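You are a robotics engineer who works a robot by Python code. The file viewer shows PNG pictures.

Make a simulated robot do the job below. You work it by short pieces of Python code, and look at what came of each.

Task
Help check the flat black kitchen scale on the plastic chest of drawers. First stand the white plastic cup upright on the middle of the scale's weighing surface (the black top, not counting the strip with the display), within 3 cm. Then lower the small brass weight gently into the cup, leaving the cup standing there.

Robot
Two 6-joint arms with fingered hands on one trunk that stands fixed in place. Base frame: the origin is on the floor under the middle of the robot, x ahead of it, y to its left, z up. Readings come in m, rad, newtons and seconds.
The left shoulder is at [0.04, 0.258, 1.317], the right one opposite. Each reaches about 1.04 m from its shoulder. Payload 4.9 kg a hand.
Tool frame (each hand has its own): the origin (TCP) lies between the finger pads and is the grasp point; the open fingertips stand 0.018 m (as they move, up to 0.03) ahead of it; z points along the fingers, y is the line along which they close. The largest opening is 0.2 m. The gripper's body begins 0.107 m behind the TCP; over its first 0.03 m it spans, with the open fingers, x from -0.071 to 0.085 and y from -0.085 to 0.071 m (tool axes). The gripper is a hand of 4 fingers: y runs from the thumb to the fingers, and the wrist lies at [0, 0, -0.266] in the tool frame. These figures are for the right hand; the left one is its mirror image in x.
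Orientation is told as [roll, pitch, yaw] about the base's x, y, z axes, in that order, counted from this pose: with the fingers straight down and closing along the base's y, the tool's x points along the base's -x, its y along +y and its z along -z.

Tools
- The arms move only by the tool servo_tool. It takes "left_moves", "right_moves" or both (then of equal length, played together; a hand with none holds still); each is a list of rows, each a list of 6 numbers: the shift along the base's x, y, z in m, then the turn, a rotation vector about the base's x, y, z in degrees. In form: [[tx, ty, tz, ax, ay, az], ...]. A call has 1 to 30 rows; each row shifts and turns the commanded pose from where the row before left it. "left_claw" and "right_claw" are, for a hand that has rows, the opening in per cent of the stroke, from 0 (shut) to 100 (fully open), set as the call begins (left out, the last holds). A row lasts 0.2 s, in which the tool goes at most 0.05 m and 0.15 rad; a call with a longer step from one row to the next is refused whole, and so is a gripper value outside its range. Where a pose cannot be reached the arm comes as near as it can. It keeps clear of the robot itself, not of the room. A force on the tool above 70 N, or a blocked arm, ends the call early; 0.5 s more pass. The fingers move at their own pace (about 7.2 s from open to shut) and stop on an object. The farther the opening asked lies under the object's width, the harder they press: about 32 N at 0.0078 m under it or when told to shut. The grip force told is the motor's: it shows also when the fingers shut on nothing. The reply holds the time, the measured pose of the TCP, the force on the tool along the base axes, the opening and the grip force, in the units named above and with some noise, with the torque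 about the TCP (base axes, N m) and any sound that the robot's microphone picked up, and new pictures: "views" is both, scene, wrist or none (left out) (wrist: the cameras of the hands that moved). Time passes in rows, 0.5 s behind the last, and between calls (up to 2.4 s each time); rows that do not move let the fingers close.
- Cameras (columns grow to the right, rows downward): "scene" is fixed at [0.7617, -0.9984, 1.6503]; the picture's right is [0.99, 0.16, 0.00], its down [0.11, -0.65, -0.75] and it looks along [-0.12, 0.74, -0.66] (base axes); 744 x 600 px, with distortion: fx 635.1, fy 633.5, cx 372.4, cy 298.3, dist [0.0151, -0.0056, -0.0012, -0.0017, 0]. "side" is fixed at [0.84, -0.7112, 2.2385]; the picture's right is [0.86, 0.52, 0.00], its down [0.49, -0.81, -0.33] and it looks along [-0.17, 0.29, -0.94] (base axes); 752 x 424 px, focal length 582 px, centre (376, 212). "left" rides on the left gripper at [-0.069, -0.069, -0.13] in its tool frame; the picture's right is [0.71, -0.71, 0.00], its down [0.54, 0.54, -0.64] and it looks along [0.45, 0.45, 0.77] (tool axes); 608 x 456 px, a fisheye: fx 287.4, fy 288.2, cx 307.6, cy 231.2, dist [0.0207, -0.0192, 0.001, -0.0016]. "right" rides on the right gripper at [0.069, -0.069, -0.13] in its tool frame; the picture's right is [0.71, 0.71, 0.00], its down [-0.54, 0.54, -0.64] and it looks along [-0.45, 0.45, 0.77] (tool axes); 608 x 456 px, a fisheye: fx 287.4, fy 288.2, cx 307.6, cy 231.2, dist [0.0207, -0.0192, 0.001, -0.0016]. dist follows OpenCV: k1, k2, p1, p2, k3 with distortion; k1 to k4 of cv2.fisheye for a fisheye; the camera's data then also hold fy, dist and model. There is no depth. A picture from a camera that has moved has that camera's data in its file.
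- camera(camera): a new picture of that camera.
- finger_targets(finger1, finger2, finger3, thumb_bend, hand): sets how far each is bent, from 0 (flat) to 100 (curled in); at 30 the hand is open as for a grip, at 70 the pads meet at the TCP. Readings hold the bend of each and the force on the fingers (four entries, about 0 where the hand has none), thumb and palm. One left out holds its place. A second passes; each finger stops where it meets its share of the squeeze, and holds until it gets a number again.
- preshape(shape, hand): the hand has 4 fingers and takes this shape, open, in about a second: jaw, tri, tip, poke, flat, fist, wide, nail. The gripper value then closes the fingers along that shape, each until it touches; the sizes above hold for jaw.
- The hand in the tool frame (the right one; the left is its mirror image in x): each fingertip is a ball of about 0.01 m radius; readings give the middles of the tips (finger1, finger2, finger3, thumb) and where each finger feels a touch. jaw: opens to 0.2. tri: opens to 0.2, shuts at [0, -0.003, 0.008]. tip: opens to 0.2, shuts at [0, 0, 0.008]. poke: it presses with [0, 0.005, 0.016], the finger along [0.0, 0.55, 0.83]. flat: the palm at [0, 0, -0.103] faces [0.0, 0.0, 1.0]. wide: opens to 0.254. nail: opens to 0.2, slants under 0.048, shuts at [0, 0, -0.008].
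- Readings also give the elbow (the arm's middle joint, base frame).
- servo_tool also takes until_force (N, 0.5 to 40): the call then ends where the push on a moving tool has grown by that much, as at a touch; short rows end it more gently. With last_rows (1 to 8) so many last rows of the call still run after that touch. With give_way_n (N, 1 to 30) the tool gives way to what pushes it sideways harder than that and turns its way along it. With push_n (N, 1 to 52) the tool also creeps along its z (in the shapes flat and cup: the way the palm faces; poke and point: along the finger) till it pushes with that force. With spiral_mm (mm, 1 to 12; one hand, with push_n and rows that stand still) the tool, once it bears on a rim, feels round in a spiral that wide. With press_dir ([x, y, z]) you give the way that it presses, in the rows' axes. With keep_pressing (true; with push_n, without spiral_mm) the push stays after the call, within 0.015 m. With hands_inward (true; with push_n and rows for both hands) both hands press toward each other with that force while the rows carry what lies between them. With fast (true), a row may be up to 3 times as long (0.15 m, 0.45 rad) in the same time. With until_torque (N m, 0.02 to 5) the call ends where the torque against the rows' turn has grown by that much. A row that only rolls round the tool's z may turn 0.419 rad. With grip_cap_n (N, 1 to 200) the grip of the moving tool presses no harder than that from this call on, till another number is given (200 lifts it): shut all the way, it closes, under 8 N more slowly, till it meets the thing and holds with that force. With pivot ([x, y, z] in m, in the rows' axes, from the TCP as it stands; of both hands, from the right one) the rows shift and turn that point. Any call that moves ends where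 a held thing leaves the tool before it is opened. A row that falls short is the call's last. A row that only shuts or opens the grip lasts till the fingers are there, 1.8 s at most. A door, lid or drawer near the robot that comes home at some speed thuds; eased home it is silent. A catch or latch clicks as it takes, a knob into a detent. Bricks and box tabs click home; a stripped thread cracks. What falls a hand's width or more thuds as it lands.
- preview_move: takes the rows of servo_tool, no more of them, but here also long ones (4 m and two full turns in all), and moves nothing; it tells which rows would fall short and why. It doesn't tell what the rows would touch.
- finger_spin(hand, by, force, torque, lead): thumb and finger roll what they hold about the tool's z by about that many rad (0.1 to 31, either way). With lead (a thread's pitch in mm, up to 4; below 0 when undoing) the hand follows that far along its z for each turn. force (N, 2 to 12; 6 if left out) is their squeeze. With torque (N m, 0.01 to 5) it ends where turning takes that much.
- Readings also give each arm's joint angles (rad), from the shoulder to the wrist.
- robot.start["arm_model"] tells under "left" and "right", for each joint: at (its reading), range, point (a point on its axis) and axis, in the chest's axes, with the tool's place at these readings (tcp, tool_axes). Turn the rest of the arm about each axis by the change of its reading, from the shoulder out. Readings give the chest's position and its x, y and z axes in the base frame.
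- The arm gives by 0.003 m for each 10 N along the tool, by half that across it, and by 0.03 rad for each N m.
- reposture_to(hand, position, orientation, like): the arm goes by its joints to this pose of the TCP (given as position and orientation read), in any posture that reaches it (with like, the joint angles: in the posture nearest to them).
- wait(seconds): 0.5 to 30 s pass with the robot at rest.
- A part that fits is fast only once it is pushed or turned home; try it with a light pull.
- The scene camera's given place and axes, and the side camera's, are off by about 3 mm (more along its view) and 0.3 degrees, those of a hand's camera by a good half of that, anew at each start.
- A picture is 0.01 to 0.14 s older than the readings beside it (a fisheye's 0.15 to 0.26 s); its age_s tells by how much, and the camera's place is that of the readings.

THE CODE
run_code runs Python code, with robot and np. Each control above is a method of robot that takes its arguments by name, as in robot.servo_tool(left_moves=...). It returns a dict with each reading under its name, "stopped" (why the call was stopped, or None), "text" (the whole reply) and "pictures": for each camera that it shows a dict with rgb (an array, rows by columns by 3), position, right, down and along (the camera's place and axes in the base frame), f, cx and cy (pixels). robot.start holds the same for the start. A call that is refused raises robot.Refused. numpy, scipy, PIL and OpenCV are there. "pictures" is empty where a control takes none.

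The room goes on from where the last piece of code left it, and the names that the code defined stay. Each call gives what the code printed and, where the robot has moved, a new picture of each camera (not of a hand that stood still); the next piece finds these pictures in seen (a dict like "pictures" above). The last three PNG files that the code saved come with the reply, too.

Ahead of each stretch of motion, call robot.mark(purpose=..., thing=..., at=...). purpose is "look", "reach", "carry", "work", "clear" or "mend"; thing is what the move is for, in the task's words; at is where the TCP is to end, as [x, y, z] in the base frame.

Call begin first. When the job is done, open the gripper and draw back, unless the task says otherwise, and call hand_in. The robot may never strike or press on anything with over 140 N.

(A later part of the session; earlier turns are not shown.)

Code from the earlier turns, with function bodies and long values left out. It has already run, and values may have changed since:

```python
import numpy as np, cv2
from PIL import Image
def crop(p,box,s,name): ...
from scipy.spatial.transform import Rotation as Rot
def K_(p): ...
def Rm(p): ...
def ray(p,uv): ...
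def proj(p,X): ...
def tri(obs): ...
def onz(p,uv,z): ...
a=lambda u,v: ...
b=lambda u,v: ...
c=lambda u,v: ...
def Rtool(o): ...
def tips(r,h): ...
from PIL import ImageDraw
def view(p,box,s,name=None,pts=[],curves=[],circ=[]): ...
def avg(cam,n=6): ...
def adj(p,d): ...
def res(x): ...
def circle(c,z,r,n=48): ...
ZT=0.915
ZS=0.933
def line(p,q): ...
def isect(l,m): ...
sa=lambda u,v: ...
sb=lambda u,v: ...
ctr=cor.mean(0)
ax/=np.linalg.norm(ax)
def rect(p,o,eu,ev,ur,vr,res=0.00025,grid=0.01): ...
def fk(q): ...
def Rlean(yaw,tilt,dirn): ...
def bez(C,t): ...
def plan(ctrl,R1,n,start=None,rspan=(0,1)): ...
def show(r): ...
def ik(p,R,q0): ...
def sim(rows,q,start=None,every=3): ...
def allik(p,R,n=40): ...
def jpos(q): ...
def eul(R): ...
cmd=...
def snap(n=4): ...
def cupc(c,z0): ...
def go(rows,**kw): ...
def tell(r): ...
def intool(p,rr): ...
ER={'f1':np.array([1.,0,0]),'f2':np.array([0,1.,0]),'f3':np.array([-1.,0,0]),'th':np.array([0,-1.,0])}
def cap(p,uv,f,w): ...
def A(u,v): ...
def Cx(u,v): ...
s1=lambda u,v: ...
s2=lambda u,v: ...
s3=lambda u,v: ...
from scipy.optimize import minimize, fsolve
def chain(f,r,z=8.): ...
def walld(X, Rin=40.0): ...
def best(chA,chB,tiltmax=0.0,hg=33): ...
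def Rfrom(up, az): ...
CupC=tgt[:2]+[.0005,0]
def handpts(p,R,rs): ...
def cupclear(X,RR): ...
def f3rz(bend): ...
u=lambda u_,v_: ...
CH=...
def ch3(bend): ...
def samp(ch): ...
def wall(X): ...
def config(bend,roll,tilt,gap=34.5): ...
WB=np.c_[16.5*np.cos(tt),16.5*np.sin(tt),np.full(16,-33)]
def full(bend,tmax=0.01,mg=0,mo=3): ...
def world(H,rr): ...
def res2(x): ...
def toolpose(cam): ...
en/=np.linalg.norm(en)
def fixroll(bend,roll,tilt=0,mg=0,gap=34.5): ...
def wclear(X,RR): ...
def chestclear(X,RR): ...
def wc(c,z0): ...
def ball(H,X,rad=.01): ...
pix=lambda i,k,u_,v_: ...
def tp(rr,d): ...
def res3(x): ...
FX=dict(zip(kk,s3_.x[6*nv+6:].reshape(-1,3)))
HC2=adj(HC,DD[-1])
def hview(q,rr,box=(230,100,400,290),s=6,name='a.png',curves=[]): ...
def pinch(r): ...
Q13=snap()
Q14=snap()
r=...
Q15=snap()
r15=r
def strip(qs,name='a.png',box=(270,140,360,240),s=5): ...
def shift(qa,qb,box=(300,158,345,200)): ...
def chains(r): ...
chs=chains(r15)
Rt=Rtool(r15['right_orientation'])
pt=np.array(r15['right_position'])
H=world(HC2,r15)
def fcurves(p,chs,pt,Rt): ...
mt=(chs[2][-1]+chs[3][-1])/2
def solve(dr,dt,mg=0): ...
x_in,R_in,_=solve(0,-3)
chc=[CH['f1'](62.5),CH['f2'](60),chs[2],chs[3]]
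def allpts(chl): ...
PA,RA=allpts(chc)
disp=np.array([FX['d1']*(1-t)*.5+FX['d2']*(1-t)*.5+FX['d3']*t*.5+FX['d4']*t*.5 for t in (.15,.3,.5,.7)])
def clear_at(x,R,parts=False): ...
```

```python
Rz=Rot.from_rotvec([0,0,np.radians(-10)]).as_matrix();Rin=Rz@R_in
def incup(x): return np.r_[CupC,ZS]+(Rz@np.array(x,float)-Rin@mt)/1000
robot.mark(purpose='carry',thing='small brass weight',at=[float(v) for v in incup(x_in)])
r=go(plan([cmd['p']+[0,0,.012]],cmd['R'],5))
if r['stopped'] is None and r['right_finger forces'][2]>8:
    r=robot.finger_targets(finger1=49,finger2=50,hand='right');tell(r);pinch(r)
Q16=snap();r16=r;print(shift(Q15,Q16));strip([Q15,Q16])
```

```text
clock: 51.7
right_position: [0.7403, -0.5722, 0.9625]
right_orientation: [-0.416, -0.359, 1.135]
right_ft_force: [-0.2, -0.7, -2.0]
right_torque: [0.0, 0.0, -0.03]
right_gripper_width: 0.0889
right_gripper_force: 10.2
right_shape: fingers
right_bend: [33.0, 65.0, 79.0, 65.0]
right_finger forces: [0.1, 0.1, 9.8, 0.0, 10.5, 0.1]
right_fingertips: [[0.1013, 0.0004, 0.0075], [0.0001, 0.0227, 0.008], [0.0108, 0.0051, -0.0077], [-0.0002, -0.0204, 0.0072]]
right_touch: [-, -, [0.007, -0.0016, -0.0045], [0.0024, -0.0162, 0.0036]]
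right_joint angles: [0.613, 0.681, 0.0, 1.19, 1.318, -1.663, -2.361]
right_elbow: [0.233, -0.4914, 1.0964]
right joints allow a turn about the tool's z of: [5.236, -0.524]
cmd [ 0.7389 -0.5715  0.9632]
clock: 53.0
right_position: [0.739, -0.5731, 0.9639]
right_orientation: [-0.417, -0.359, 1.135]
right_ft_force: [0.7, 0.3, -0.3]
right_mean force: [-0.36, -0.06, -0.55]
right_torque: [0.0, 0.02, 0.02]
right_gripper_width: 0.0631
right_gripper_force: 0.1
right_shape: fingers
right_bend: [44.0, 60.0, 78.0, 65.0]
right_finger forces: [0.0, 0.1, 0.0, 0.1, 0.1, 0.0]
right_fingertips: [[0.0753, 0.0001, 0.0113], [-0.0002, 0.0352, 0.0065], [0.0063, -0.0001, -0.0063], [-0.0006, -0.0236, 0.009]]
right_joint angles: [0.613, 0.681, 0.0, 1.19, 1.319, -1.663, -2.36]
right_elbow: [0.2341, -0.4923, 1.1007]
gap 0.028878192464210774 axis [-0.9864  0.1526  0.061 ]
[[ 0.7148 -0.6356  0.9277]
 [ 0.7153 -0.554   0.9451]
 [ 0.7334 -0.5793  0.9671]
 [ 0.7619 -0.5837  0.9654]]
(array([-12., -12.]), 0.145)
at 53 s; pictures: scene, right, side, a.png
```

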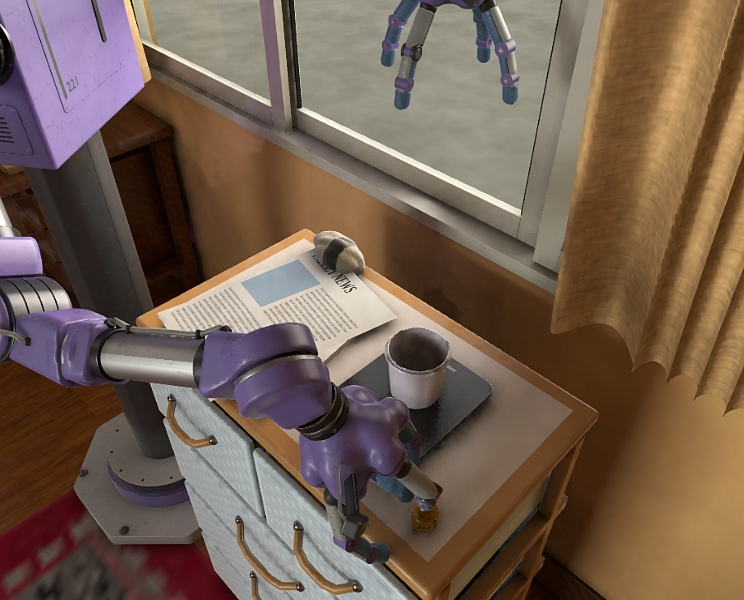

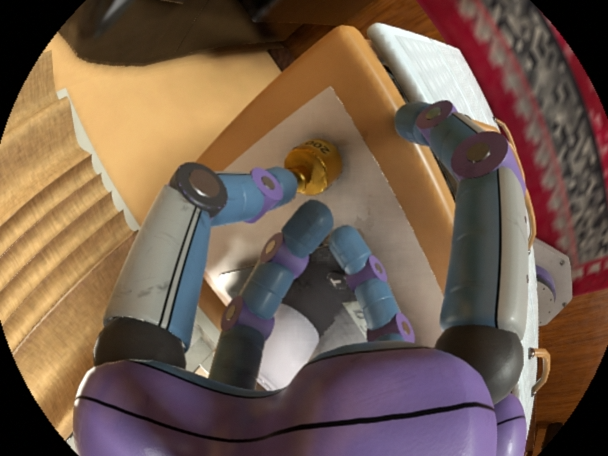

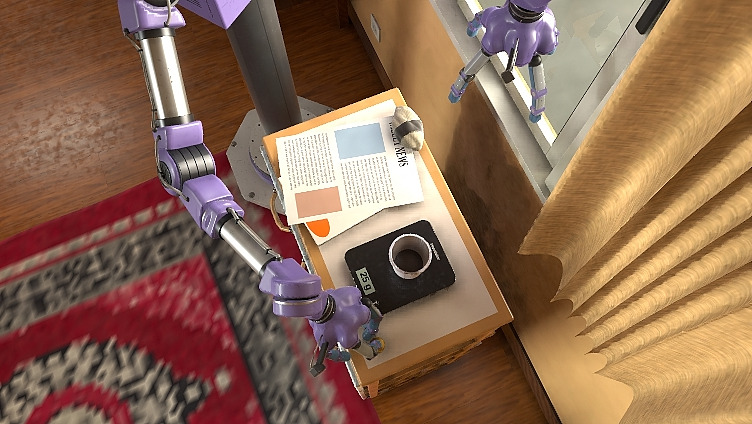

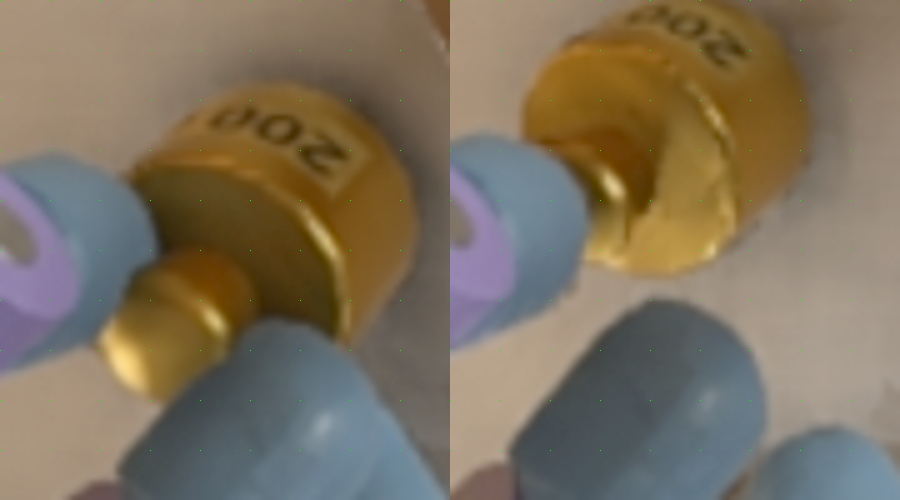

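```python
def chlat(f,t_):
    ch=chain(f,t_@ER[f],t_[2])[0];w=(ch[:,2]-ch[0,2])/(ch[-1,2]-ch[0,2]);return ch+np.outer(w,t_-ch[-1])
def t3free(b_): return np.array([np.interp(b_,[70,75,78,80],[-10,1.0,6.8,10.0]),0,np.interp(b_,[70,75,78,80],[8,-.3,-6.1,-9.7])])
def loaded(b_):
    k=(78-b_)/3;t0=t3free(b_)+np.array([3.3,4,-2.9])+k*np.array([-.9,.7,1.0]);t1=t0+[.5,1.1,1.5]
    th=lambda t,g:np.array([0,t[1]-np.sqrt(g**2-t[0]**2-(7.2-t[2])**2),7.2])
    return t0,th(t0,32.2),t1,th(t1,31.6)
WA=np.vstack([WB+[0,0,.7],WB+[0,0,22]])
def optC(b_,maxrot=12,ptilt=0,mgp=2.5,mo=2.5):
    t0,h0,t1,h1=loaded(b_);c3,ct=chlat('f3',t1),chlat('th',h1);m0=(t0+h0)/2;m1=(t1+h1)/2
    ex=(t0-h0)/np.linalg.norm(t0-h0);up=np.array([0,0,-1.]);up-=ex*(up@ex);up/=np.linalg.norm(up);F=np.array([ex,np.cross(up,ex),up])
    Pp,Rp=allpts([c3,ct])
    def parts(x):
        Rp_=Rot.from_rotvec([0,-np.radians(ptilt),0]).as_matrix()@Rot.from_rotvec([np.radians(x[3]),0,0]).as_matrix()@F
        dR=Rot.from_rotvec(np.radians([x[4],x[5],0])).as_matrix();R=dR@Rp_
        Pi,Ri=allpts([CH['f1'](x[6]),CH['f2'](x[7])]);hg=32.3+16*np.sin(np.radians(abs(ptilt)))
        X0=(Pi-m0)@Rp_.T;X=(Pi-m1)@R.T+x[:3];Wb=WA@dR.T+x[:3]
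        return np.concatenate([X0[:,2]+hg-Ri-mgp,wall(X)-Ri-mo,X[:,2]-Ri-mo,walld((Pp-m1)@R.T+x[:3],40.2)-Rp,walld(Wb)-2,[maxrot**2-x[4]**2-x[5]**2]]),Rp_,R,Wb,dR
    s=minimize(lambda x:x[2]+.002*(x[4]**2+x[5]**2),[0,0,70,-10,0,0,55,48],constraints={'type':'ineq','fun':lambda x:parts(x)[0]},bounds=[(-20,20)]*2+[(30,100),(-40,40),(-30,30),(-30,30),(45,110),(35,110)],method='SLSQP',options={'maxiter':300})
    c_,Rp_,R,Wb,dR=parts(s.x)
    return dict(x=s.x,ok=c_.min(),Rp=Rp_,R=R,fall=Wb[:,2].min()-4,com=(dR@[0,0,-19.8])[2]+s.x[2]-16.5)
for mr in [1,12]:
  for ptl in [0,3]:
    for b_ in [73,74,75,76,77,78]:
        o=optC(b_,mr,ptl);print(mr,ptl,b_,'fall',o['fall'].round(1),'com',o['com'].round(1),o['x'].round(1),o['ok'].round(1),o['Rp'][2].round(2))
```

```text
1 0 73 fall 15.6 com 15.9 [  5.    6.4  52.2 -14.7   0.    1.   55.   48. ] -0.0 [-0.25 -0.18 -0.95]
1 0 74 fall 14.8 com 15.0 [  4.    7.5  51.3 -13.2   0.    1.   55.3  48. ] -0.0 [-0.24 -0.22 -0.95]
1 0 75 fall 13.9 com 14.2 [  3.1   8.6  50.5 -11.7  -0.    1.   51.4  45.3] -0.0 [-0.23 -0.26 -0.94]
1 0 76 fall 30.1 com 32.2 [12.8  3.7 68.3 -9.3  0.9 -7.6 48.9 35. ] -58.0 [-0.23 -0.32 -0.92]
1 0 77 fall 26.4 com 28.8 [12.6  2.3 64.9 -7.9 -2.2 -8.7 50.3 35. ] -79.2 [-0.25 -0.38 -0.89]
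1 0 78 fall 24.4 com 26.7 [12.3  2.6 62.7 -8.4 -0.7 -8.4 48.6 37.2] -70.7 [-0.32 -0.41 -0.85]
1 3 73 fall 16.7 com 17.0 [  7.2   5.5  53.3 -15.2  -0.    1.   55.   48. ] -0.0 [-0.26 -0.12 -0.96]
1 3 74 fall 15.6 com 15.9 [  6.3   6.2  52.2 -14.2   0.    1.   57.5  48. ] -0.0 [-0.25 -0.16 -0.95]
1 3 75 fall 14.4 com 14.7 [  5.5   6.8  51.  -13.2  -0.    1.   53.   48. ] -0.0 [-0.25 -0.21 -0.95]
1 3 76 fall 13.4 com 13.7 [  4.8   8.   50.  -11.3  -0.6   0.8  48.6  44.5] -0.0 [-0.25 -0.26 -0.93]
1 3 77 fall 30.8 com 33.0 [13.2  0.8 69.1 -7.4  0.2 -8.1 51.9 35. ] -65.0 [-0.23 -0.33 -0.92]
1 3 78 fall 21.7 com 24.0 [12.2  2.8 60.1 -8.4 -1.  -8.3 48.4 37.6] -69.5 [-0.3  -0.37 -0.88]
12 0 73 fall 11.9 com 14.8 [ -2.2   3.8  50.7 -16.5  -3.8  10.6  51.3  54.4] -0.0 [-0.27 -0.18 -0.95]
12 0 74 fall 11.8 com 14.4 [  0.6   2.9  50.4 -13.5  -7.2   6.2  54.3  48. ] -0.0 [-0.24 -0.22 -0.95]
12 0 75 fall 12.2 com 13.7 [  1.5   6.7  49.9 -11.9  -3.6   4.1  50.6  45.9] -0.0 [-0.24 -0.26 -0.94]
12 0 76 fall 24.3 com 26.8 [12.2  4.7 62.9 -9.5 -2.7 -8.8 48.4 35. ] -0.5 [-0.23 -0.32 -0.92]
12 0 77 fall 26.3 com 28.7 [12.5  2.3 64.7 -8.  -2.3 -8.7 50.3 35. ] -3.2 [-0.25 -0.38 -0.89]
12 0 78 fall 23.4 com 25.9 [12.3  2.  61.9 -8.  -2.5 -8.7 49.3 36.7] -5.5 [-0.31 -0.41 -0.86]
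12 3 73 fall 12.5 com 15.2 [  1.7   1.9  51.2 -17.1  -5.1   8.9  53.7  48. ] -0.0 [-0.29 -0.12 -0.95]
12 3 74 fall 11.6 com 14.5 [  0.6   2.9  50.4 -15.1  -5.5   9.2  54.3  48. ] -0.0 [-0.27 -0.16 -0.95]
12 3 75 fall 10.7 com 13.6 [ -0.6   4.1  49.6 -12.6  -6.    9.6  54.9  53.3] -0.0 [-0.24 -0.21 -0.95]
12 3 76 fall 11.2 com 13.3 [ 3.5  4.8 49.4 -9.6 -7.2  3.2 54.1 44.1] -0.0 [-0.22 -0.27 -0.94]
12 3 77 fall 25.2 com 27.5 [12.7  1.4 63.6 -7.5 -3.  -8.4 51.8 35. ] -1.0 [-0.23 -0.33 -0.92]
12 3 78 fall 17.4 com 19.8 [11.8  3.1 55.9 -8.3 -3.3 -8.5 48.5 37.5] -3.8 [-0.3  -0.37 -0.88]
at 53 s; pictures: none, as the robot has not moved
```

```python
cmd['p']=np.array([0.7389,-0.5715,0.9632])
H=world(HC2,r16);H['rgb']=Q16['right']['rgb']
sh=onz(H,np.array([270+(628-450)/5-.5,140+160/5-.5]),ZT+.0215);print(sh)
K=np.r_[sh[:2],0.9489];K0=np.array([0.7506,-0.5844,0.9489])
hview(Q16,r16,curves=wc(K,ZT));view(Q16['scene'],(380,470,470,560),10,'b.png',curves=wc(K,ZT))
def chestclear(X,RR):
    e=(X-K0)@en;z=X[:,2]-ZT
    d1=np.where((e<.058)&(z<0),np.maximum(e-.058,z),np.hypot(np.maximum(e-.058,0),np.maximum(z,0)))
    u_=np.abs((X-ctr)@ax)-.109;v_=np.abs((X-ctr)@np.cross(ax,[0,0,1]))-.085
    d3=np.linalg.norm(np.maximum(np.c_[u_,v_,X[:,2]-ZS],0),axis=1)
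    return np.array([(d1-RR).min(),(d3-RR).min(),wclear(X,RR).min()])*1000
oC=optC(74.5,6,1.0,mgp=3,mo=3.5);print(oC)
t0,h0,t1,h1=loaded(74.5);print(t3free(74.5),t0,h0,t1,h1)
for az in [-125,-120,-115,-110,-105]:
    Rg=Rfrom(oC['Rp'][2],az);pgw=K-[0,0,.0016]-Rg@(t0+h0)/2000;q,e=ik(pgw,Rg,r['right_joint angles'])
    print(az,q.round(2),round(e,4),np.degrees(Rot.from_matrix(Rg@cmd['R'].T).as_rotvec()).round(1),[chestclear(samp(c_)[0]/1000@Rg.T+pgw+[-.005,0,0],samp(c_)[1]/1000).round(1) for c_ in (CH['f1'](oC['x'][6]),CH['f2'](oC['x'][7]))])
```

```text
[ 0.7603 -0.5814  0.9365]
{'x': array([  1.782 ,   5.644 ,  50.4148, -12.9697,  -3.562 ,   4.8282,
        51.7907,  48.    ]), 'ok': np.float64(-6.279611497461701e-09), 'Rp': array([[ 0.071 ,  0.967 , -0.2445],
       [ 0.9681, -0.1258, -0.2167],
       [-0.2403, -0.2213, -0.9451]]), 'R': array([[ 0.048 ,  0.9453, -0.3226],
       [ 0.9511, -0.1419, -0.2743],
       [-0.305 , -0.2937, -0.9059]]), 'fall': np.float64(12.602114069790538), 'com': np.float64(14.2232392461494)}
[-0.1   0.    0.53] [ 2.15    4.8167 -1.2033] [  0.    -26.193   7.2  ] [2.65   5.9167 0.2967] [  0.    -24.806   7.2  ]
-125 [ 0.84  0.55  0.    0.93  1.12 -1.86 -2.22] 0.0 [-0.7 12.2 -6.9] [array([ 2.7, 63.9, 25.3]), array([ 4.5, -2.6, 33.4])]
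-120 [ 0.86  0.55  0.    0.89  1.15 -1.87 -2.32] 0.0 [-1.2 12.2 -1.9] [array([ 2.7, 66.9, 25. ]), array([ 4.5,  2.3, 33.6])]
-115 [ 0.88  0.56  0.    0.85  1.17 -1.87 -2.42] 0.0 [-1.8 12.1  3.1] [array([ 2.7, 69.7, 24.7]), array([ 4.5,  7.2, 33.8])]
-110 [ 0.91  0.56  0.    0.8   1.19 -1.88 -2.52] 0.0 [-2.3 12.   8.1] [array([ 2.7, 72.4, 24.3]), array([ 4.5, 12. , 34. ])]
-105 [ 0.94  0.56  0.    0.75  1.2  -1.89 -2.63] 0.0 [-2.8 11.9 13.1] [array([ 2.7, 74.9, 24. ]), array([ 4.5, 16.8, 34.2])]
at 53 s; pictures: a.png, b.png
```

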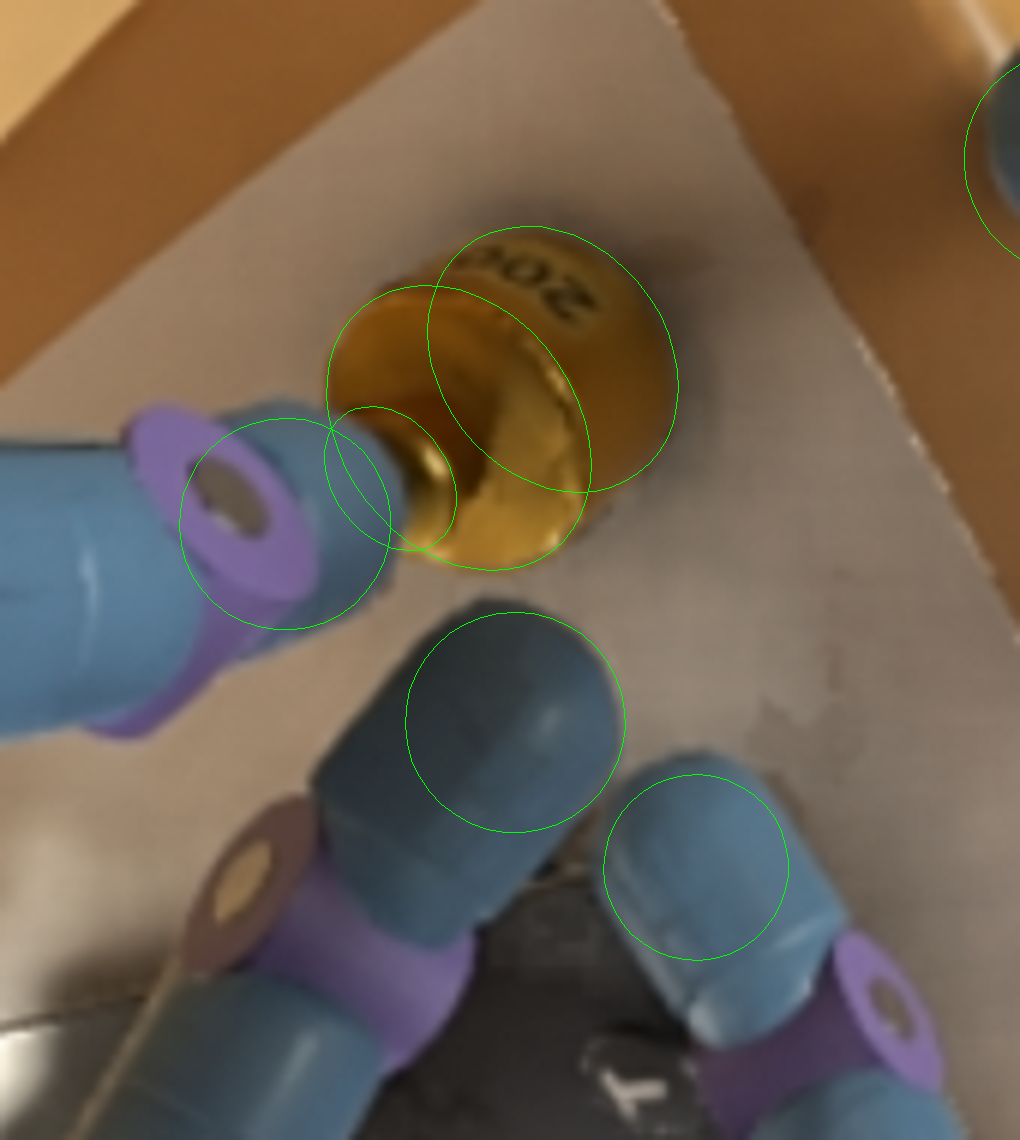

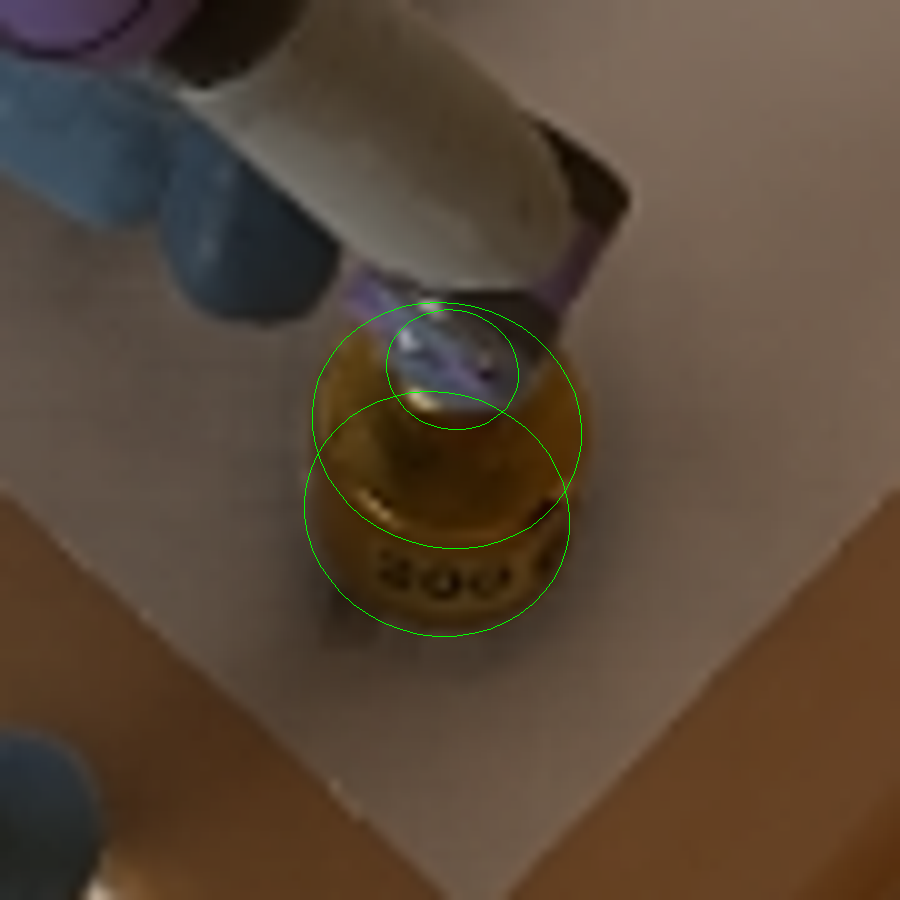

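```python
Rg=Rfrom(oC['Rp'][2],-115);t3=t3free(74.5)/1000
def touchpose(K,t3,R):
    rt=np.sqrt(.0358**2-t3[0]**2-(.009-t3[2])**2)-t3[1];axw=R@(t3-[0,-rt,.009]);print('axis',axw/np.linalg.norm(axw));axw[2]=0;axw/=np.linalg.norm(axw)
    return np.r_[K[:2],0.9473]+axw*.0186-R@t3
pt=touchpose(K,t3,Rg);print(pt)
robot.mark(purpose='mend',thing='small brass weight',at=[float(v) for v in pt])
r=robot.finger_targets(finger1=53,finger2=54.7,finger3=74.5,thumb_bend=56,hand='right');tell(r)
r=go(plan([pt+[0,0,.021],pt+[0,0,.013]],Rg,6)+[[0]*6])
Q17=snap();r17=r;hview(Q17,r,curves=wc(K,ZT));pinch(r)
view(Q17['scene'],(380,470,470,560),10,'c.png',curves=wc(K,ZT))
view(Q17['side'],(320,290,400,380),10,'b.png',curves=wc(K,ZT),circ=[(X,.01) for X in tips(r,'right')])
```

```text
axis [-0.906   0.4231  0.0092]
[ 0.7433 -0.5737  0.9478]
clock: 54.4
right_position: [0.739, -0.5731, 0.9638]
right_orientation: [-0.417, -0.359, 1.135]
right_ft_force: [-0.8, -0.5, -0.4]
right_mean force: [0.13, 0.02, -0.06]
right_torque: [0.0, 0.04, -0.02]
right_gripper_width: 0.0542
right_gripper_force: 0.0
right_shape: fingers
right_bend: [52.0, 54.0, 74.0, 57.0]
right_finger forces: [0.1, 0.1, 0.1, 0.0, 0.0, 0.0]
right_fingertips: [[0.0523, 0.0, 0.0092], [-0.0001, 0.0501, 0.0073], [-0.0012, -0.0001, 0.0022], [0.0007, -0.0445, 0.0074]]
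right_joint angles: [0.613, 0.681, 0.0, 1.19, 1.319, -1.663, -2.36]
right_elbow: [0.2341, -0.4923, 1.1007]
clock: 56.0
right_position: [0.7438, -0.5747, 0.9608]
right_orientation: [-0.229, -0.245, 1.137]
right_ft_force: [-0.2, 0.8, -0.7]
right_torque: [-0.02, -0.02, -0.02]
right_gripper_width: 0.053
right_gripper_force: 0.1
right_shape: fingers
right_bend: [53.0, 54.0, 74.0, 57.0]
right_finger forces: [0.0, 0.1, 0.1, 0.0, 0.0, 0.1]
right_fingertips: [[0.0525, -0.0003, 0.0085], [-0.0001, 0.0501, 0.0073], [-0.0012, -0.0001, 0.0022], [0.0007, -0.0445, 0.0074]]
right_joint angles: [0.857, 0.572, 0.0, 0.915, 1.22, -1.927, -2.374]
right_elbow: [0.2973, -0.4615, 1.133]
right joints allow a turn about the tool's z of: [5.236, -0.524]
cmd [ 0.7433 -0.5737  0.9608]
gap 0.044743826389793705 axis [-0.8721  0.4793 -0.0984]
[[ 0.7252 -0.62    0.9401]
 [ 0.703  -0.5507  0.9429]
 [ 0.745  -0.5734  0.959 ]
 [ 0.7841 -0.5949  0.9634]]
at 56 s; pictures: scene, right, side, a.png, c.png, b.png
```

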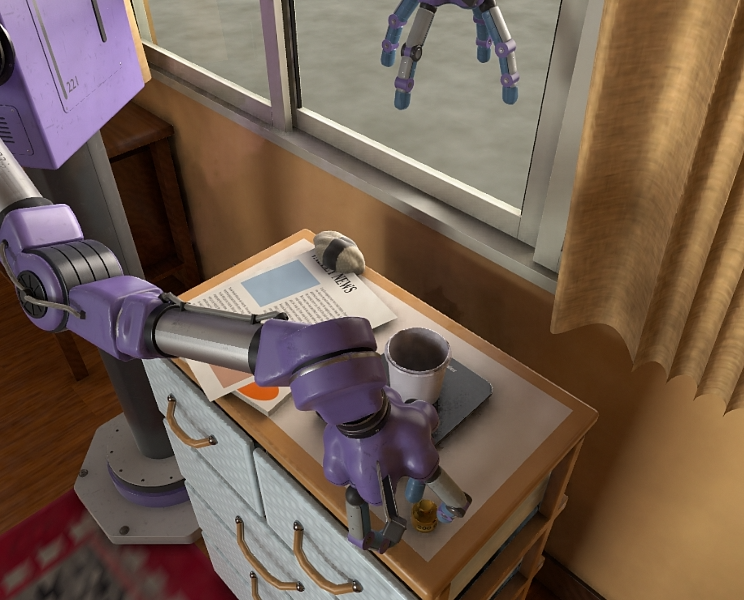

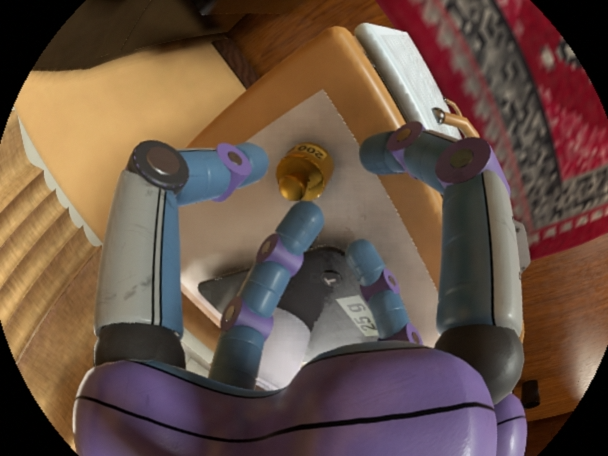

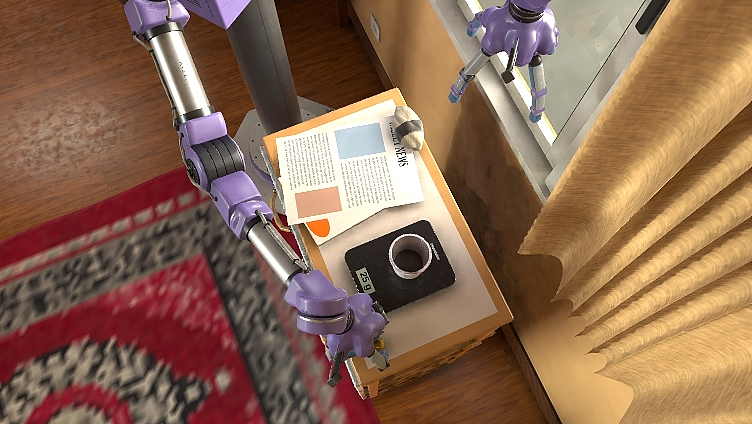

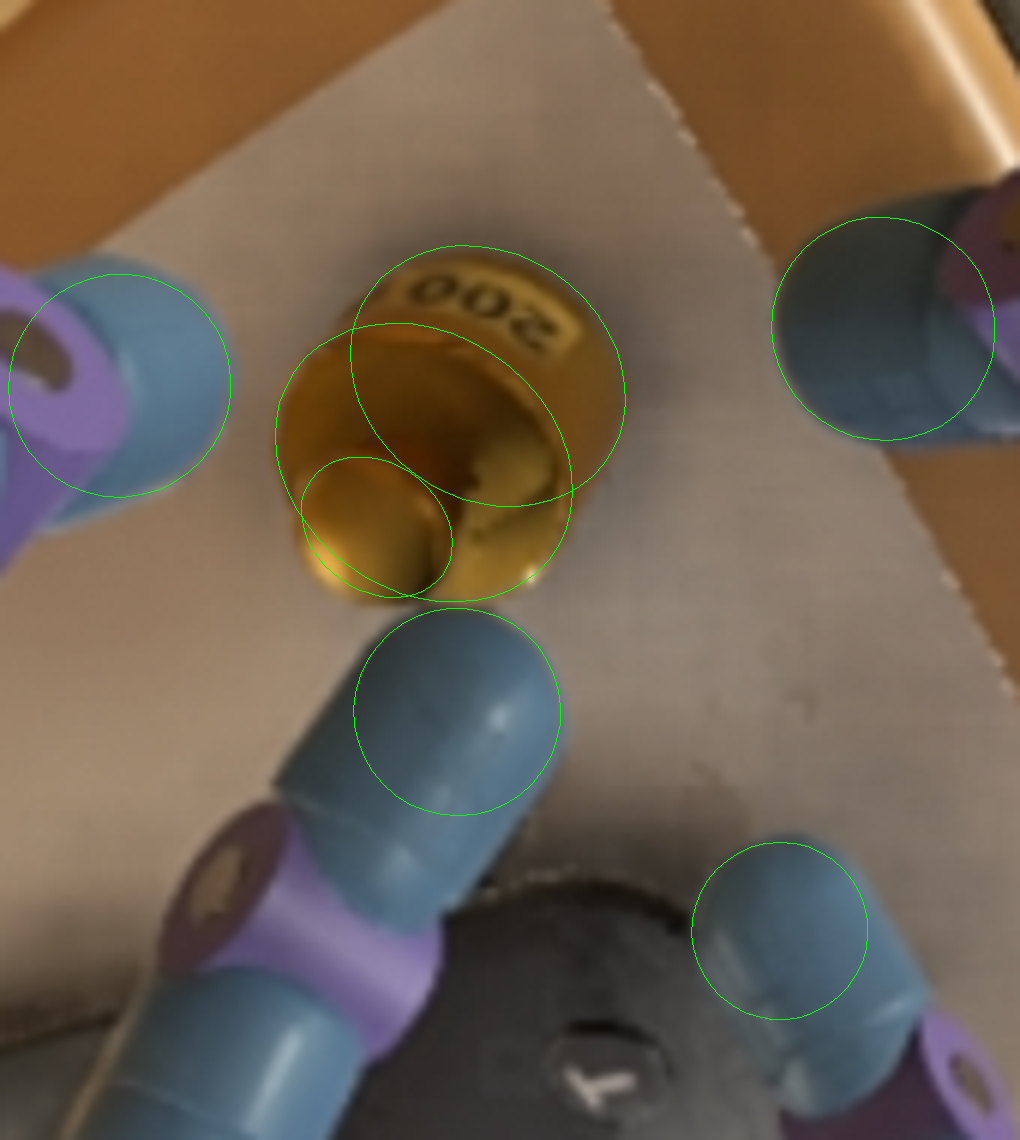

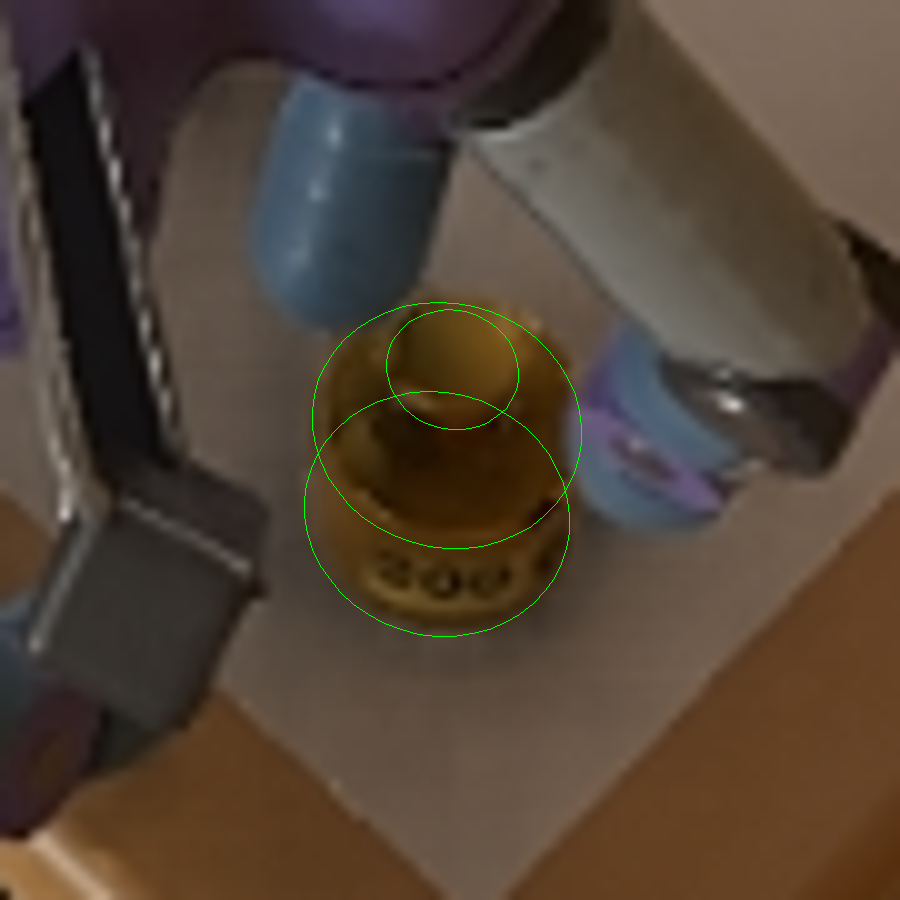

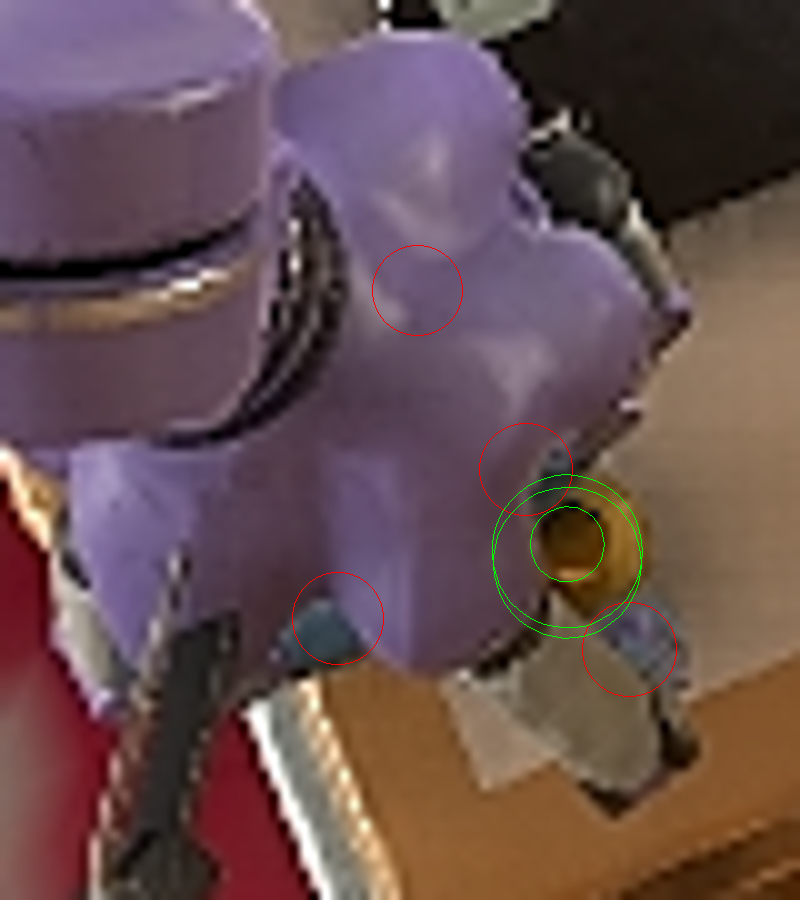

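```python
H=world(HC2,r17);Ka=onz(H,np.array([230+372/6-.5,100+537/6-.5]),K[2]);Kb=onz(Q17['scene'],np.array([380+457/10-.5,470+358/10-.5]),K[2]);print(Ka,Kb)
K=(Ka+Kb)/2;Rt=Rtool(r17['right_orientation']);t3=np.array([-.8,0,1.6])/1000
pt=touchpose(K,t3,Rt)-np.array([.0003,-.0005,0]);print(pt)
rows=plan([pt+[0,0,.008],pt+[0,0,.003]],cmd['R'],3)+[[0,0,-.001,0,0,0]]*7
r=go(rows,until_force=1.2,grip_cap_n=15);pinch(r)
Q18=snap();r18=r;hview(Q18,r,curves=wc(K,ZT))
```

```text
[ 0.7604 -0.5802  0.9489] [ 0.7607 -0.5797  0.9489]
axis [-0.8957  0.4444 -0.0147]
[ 0.7428 -0.5721  0.9486]
clock: 58.2
right_position: [0.7423, -0.573, 0.9501]
right_orientation: [-0.231, -0.243, 1.137]
right_ft_force: [0.8, -0.8, 1.1]
right_torque: [0.01, 0.0, 0.0]
right_gripper_width: 0.053
right_gripper_force: 0.4
right_shape: fingers
right_bend: [53.0, 54.0, 74.0, 57.0]
right_finger forces: [0.0, 0.1, 1.2, 0.0, 0.0, 0.1]
right_fingertips: [[0.0525, -0.0003, 0.0085], [-0.0001, 0.0501, 0.0073], [-0.0013, 0.0008, 0.0022], [0.0007, -0.0445, 0.0074]]
right_touch: [-, -, [0.002, -0.0038, 0.0132], -]
right_joint angles: [0.841, 0.569, 0.0, 0.913, 1.208, -1.901, -2.388]
right_elbow: [0.2976, -0.4606, 1.1349]
right joints allow a turn about the tool's z of: [5.236, -0.524]
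stopped in row 9 (right hand): the force on the tool changed by as much as was asked; the commanded pose now lies on the row's line, as far along as the tool got
cmd [ 0.7428 -0.5721  0.9446]
gap 0.045641318999345315 axis [-0.8707  0.4811 -0.1024]
2 normal [ 0.4832 -0.3022 -0.8217] 0.012371337841963575
3 normal [nan nan nan] nan
[[ 0.7237 -0.6184  0.9295]
 [ 0.7015 -0.5491  0.9321]
 [ 0.7428 -0.5712  0.9482]
 [ 0.7826 -0.5932  0.9528]]
at 58 s; pictures: scene, right, side, a.png
```

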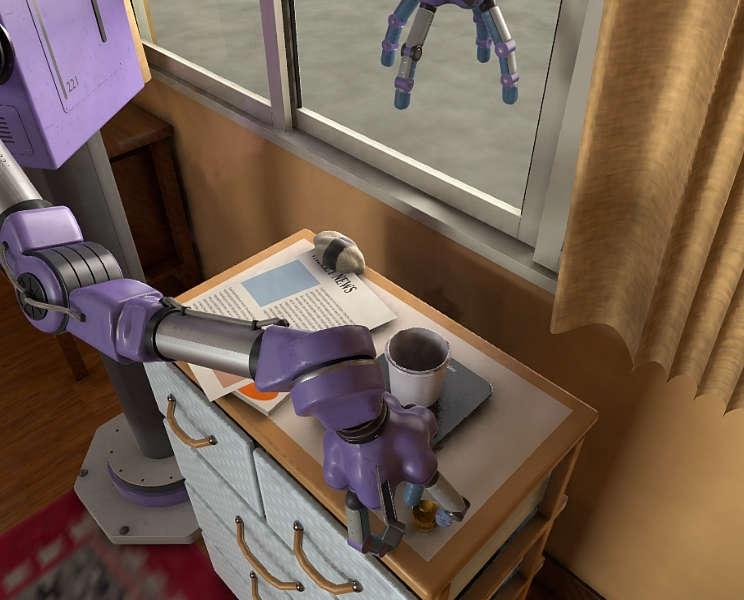

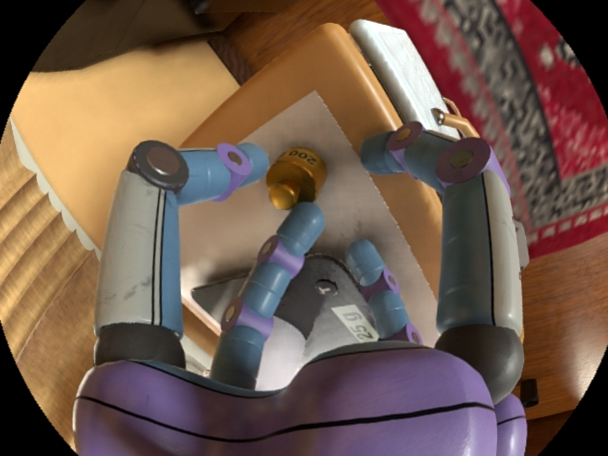

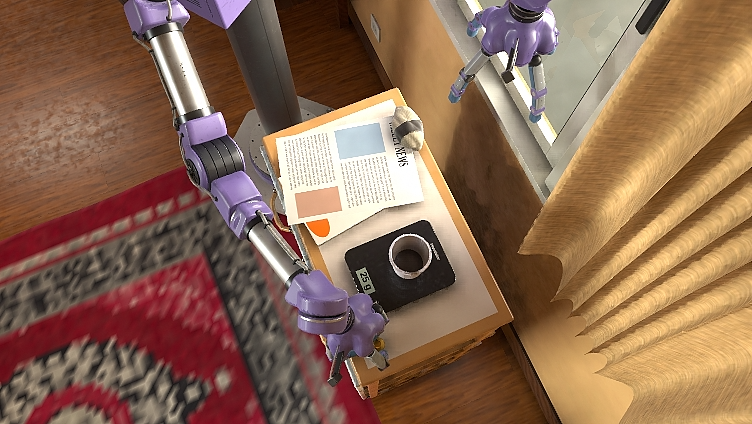

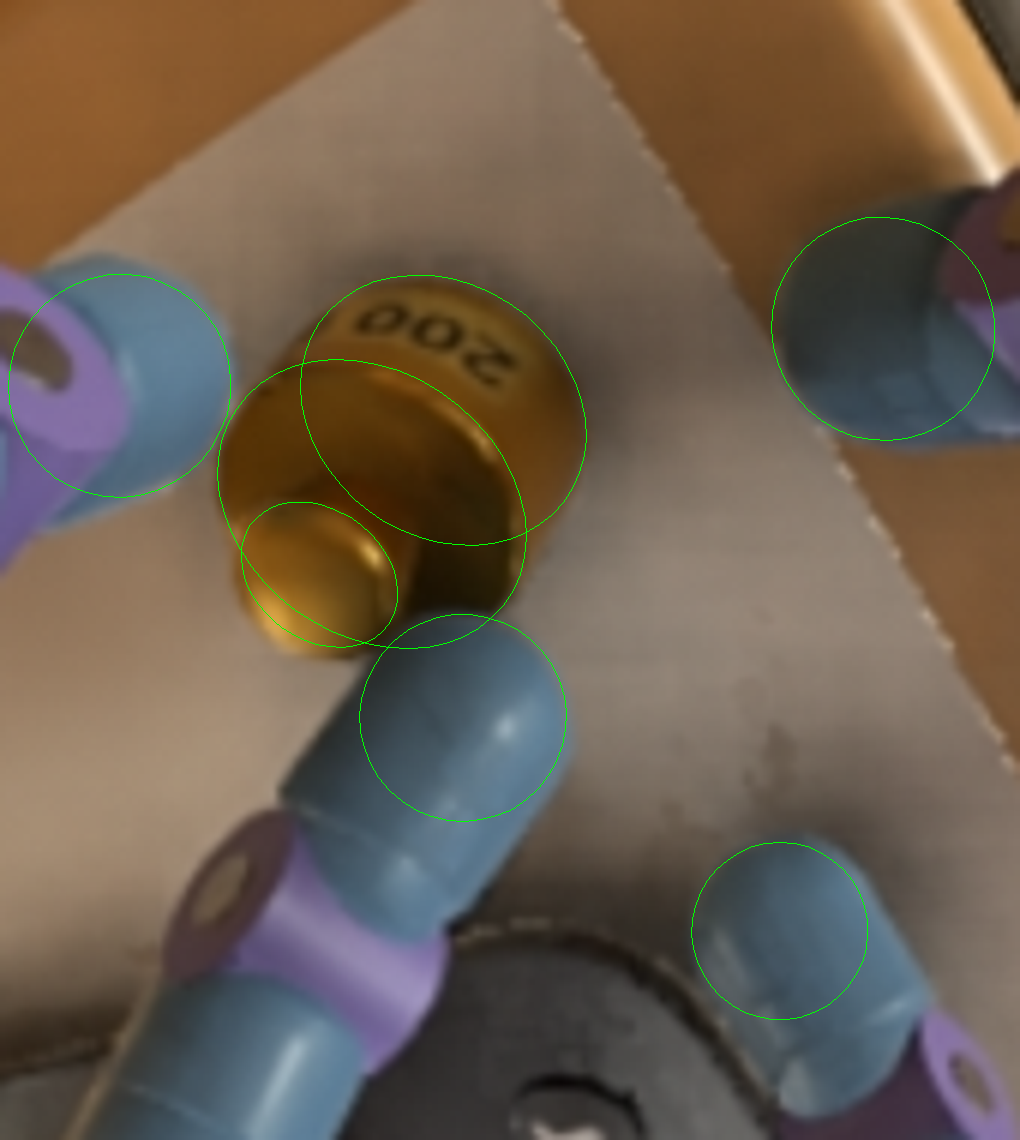

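```python
cmd['p']=np.array([0.7428,-0.5721,0.9498])
r=robot.finger_targets(thumb_bend=64,hand='right');tell(r);pinch(r)
r=robot.wait(seconds=0.5);tell(r);pinch(r)
Q19=snap();r19=r
if min(r['right_finger forces'][2],r['right_finger forces'][4])>9:
    r=go([[0,0,.0015,0,0,0]]*4+[[0]*6]*3);pinch(r)
Q20=snap();r20=r
strip([Q15,Q19,Q20],box=(255,135,350,240))
view(Q20['scene'],(380,470,470,560),10,'c.png',circ=[(X,.01) for X in tips(r,'right')])
```

```text
clock: 59.6
right_position: [0.7439, -0.5735, 0.9501]
right_orientation: [-0.231, -0.245, 1.137]
right_ft_force: [1.0, 1.0, 2.1]
right_mean force: [0.0, 0.06, 1.15]
right_torque: [-0.01, -0.01, -0.01]
right_gripper_width: 0.0424
right_gripper_force: 8.8
right_shape: fingers
right_bend: [53.0, 54.0, 75.0, 64.0]
right_finger forces: [0.1, 0.0, 9.5, 0.1, 8.4, 0.0]
right_fingertips: [[0.0525, -0.0003, 0.0085], [-0.0001, 0.0501, 0.0073], [0.0017, 0.0059, 0.0004], [-0.0003, -0.0235, 0.0077]]
right_touch: [-, -, [0.0014, -0.0009, 0.0043], [0.0004, -0.0184, 0.0057]]
right_joint angles: [0.843, 0.569, 0.0, 0.913, 1.208, -1.902, -2.388]
right_elbow: [0.2971, -0.4578, 1.1303]
gap 0.030358689036254514 axis [-0.9335  0.3587 -0.004 ]
2 normal [ 0.9136 -0.306  -0.2677] 0.007844743462982074
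3 normal [-0.957   0.2701  0.1061] 0.005522680508593631
[[ 0.7254 -0.6188  0.9294]
 [ 0.7031 -0.5495  0.9321]
 [ 0.7383 -0.5722  0.948 ]
 [ 0.7666 -0.5831  0.9481]]
clock: 60.1
right_position: [0.7439, -0.5736, 0.9502]
right_orientation: [-0.231, -0.245, 1.137]
right_ft_force: [0.8, 1.1, 3.3]
right_mean force: [0.81, 0.15, 2.51]
right_torque: [-0.01, 0.0, 0.03]
right_gripper_width: 0.0423
right_gripper_force: 9.3
right_shape: fingers
right_bend: [53.0, 54.0, 75.0, 64.0]
right_finger forces: [0.1, 0.0, 10.0, 0.0, 8.8, 0.0]
right_fingertips: [[0.0525, -0.0003, 0.0085], [-0.0001, 0.0501, 0.0073], [0.0012, 0.0066, 0.0008], [-0.0003, -0.0235, 0.0077]]
right_touch: [-, -, [0.0018, -0.0007, 0.0043], [-0.0006, -0.0168, 0.0066]]
right_joint angles: [0.843, 0.569, 0.0, 0.913, 1.208, -1.902, -2.388]
right_elbow: [0.2971, -0.4578, 1.1303]
gap 0.030917147345769145 axis [-0.9255  0.3784 -0.0173]
2 normal [ 0.8755 -0.4274 -0.2254] 0.008117881497040961
3 normal [-0.8794  0.4728 -0.0554] 0.00679632253501848
[[ 0.7254 -0.6189  0.9295]
 [ 0.7031 -0.5496  0.9322]
 [ 0.738  -0.5715  0.9477]
 [ 0.7666 -0.5832  0.9482]]
at 60 s; pictures: scene, right, side, a.png, c.png
```

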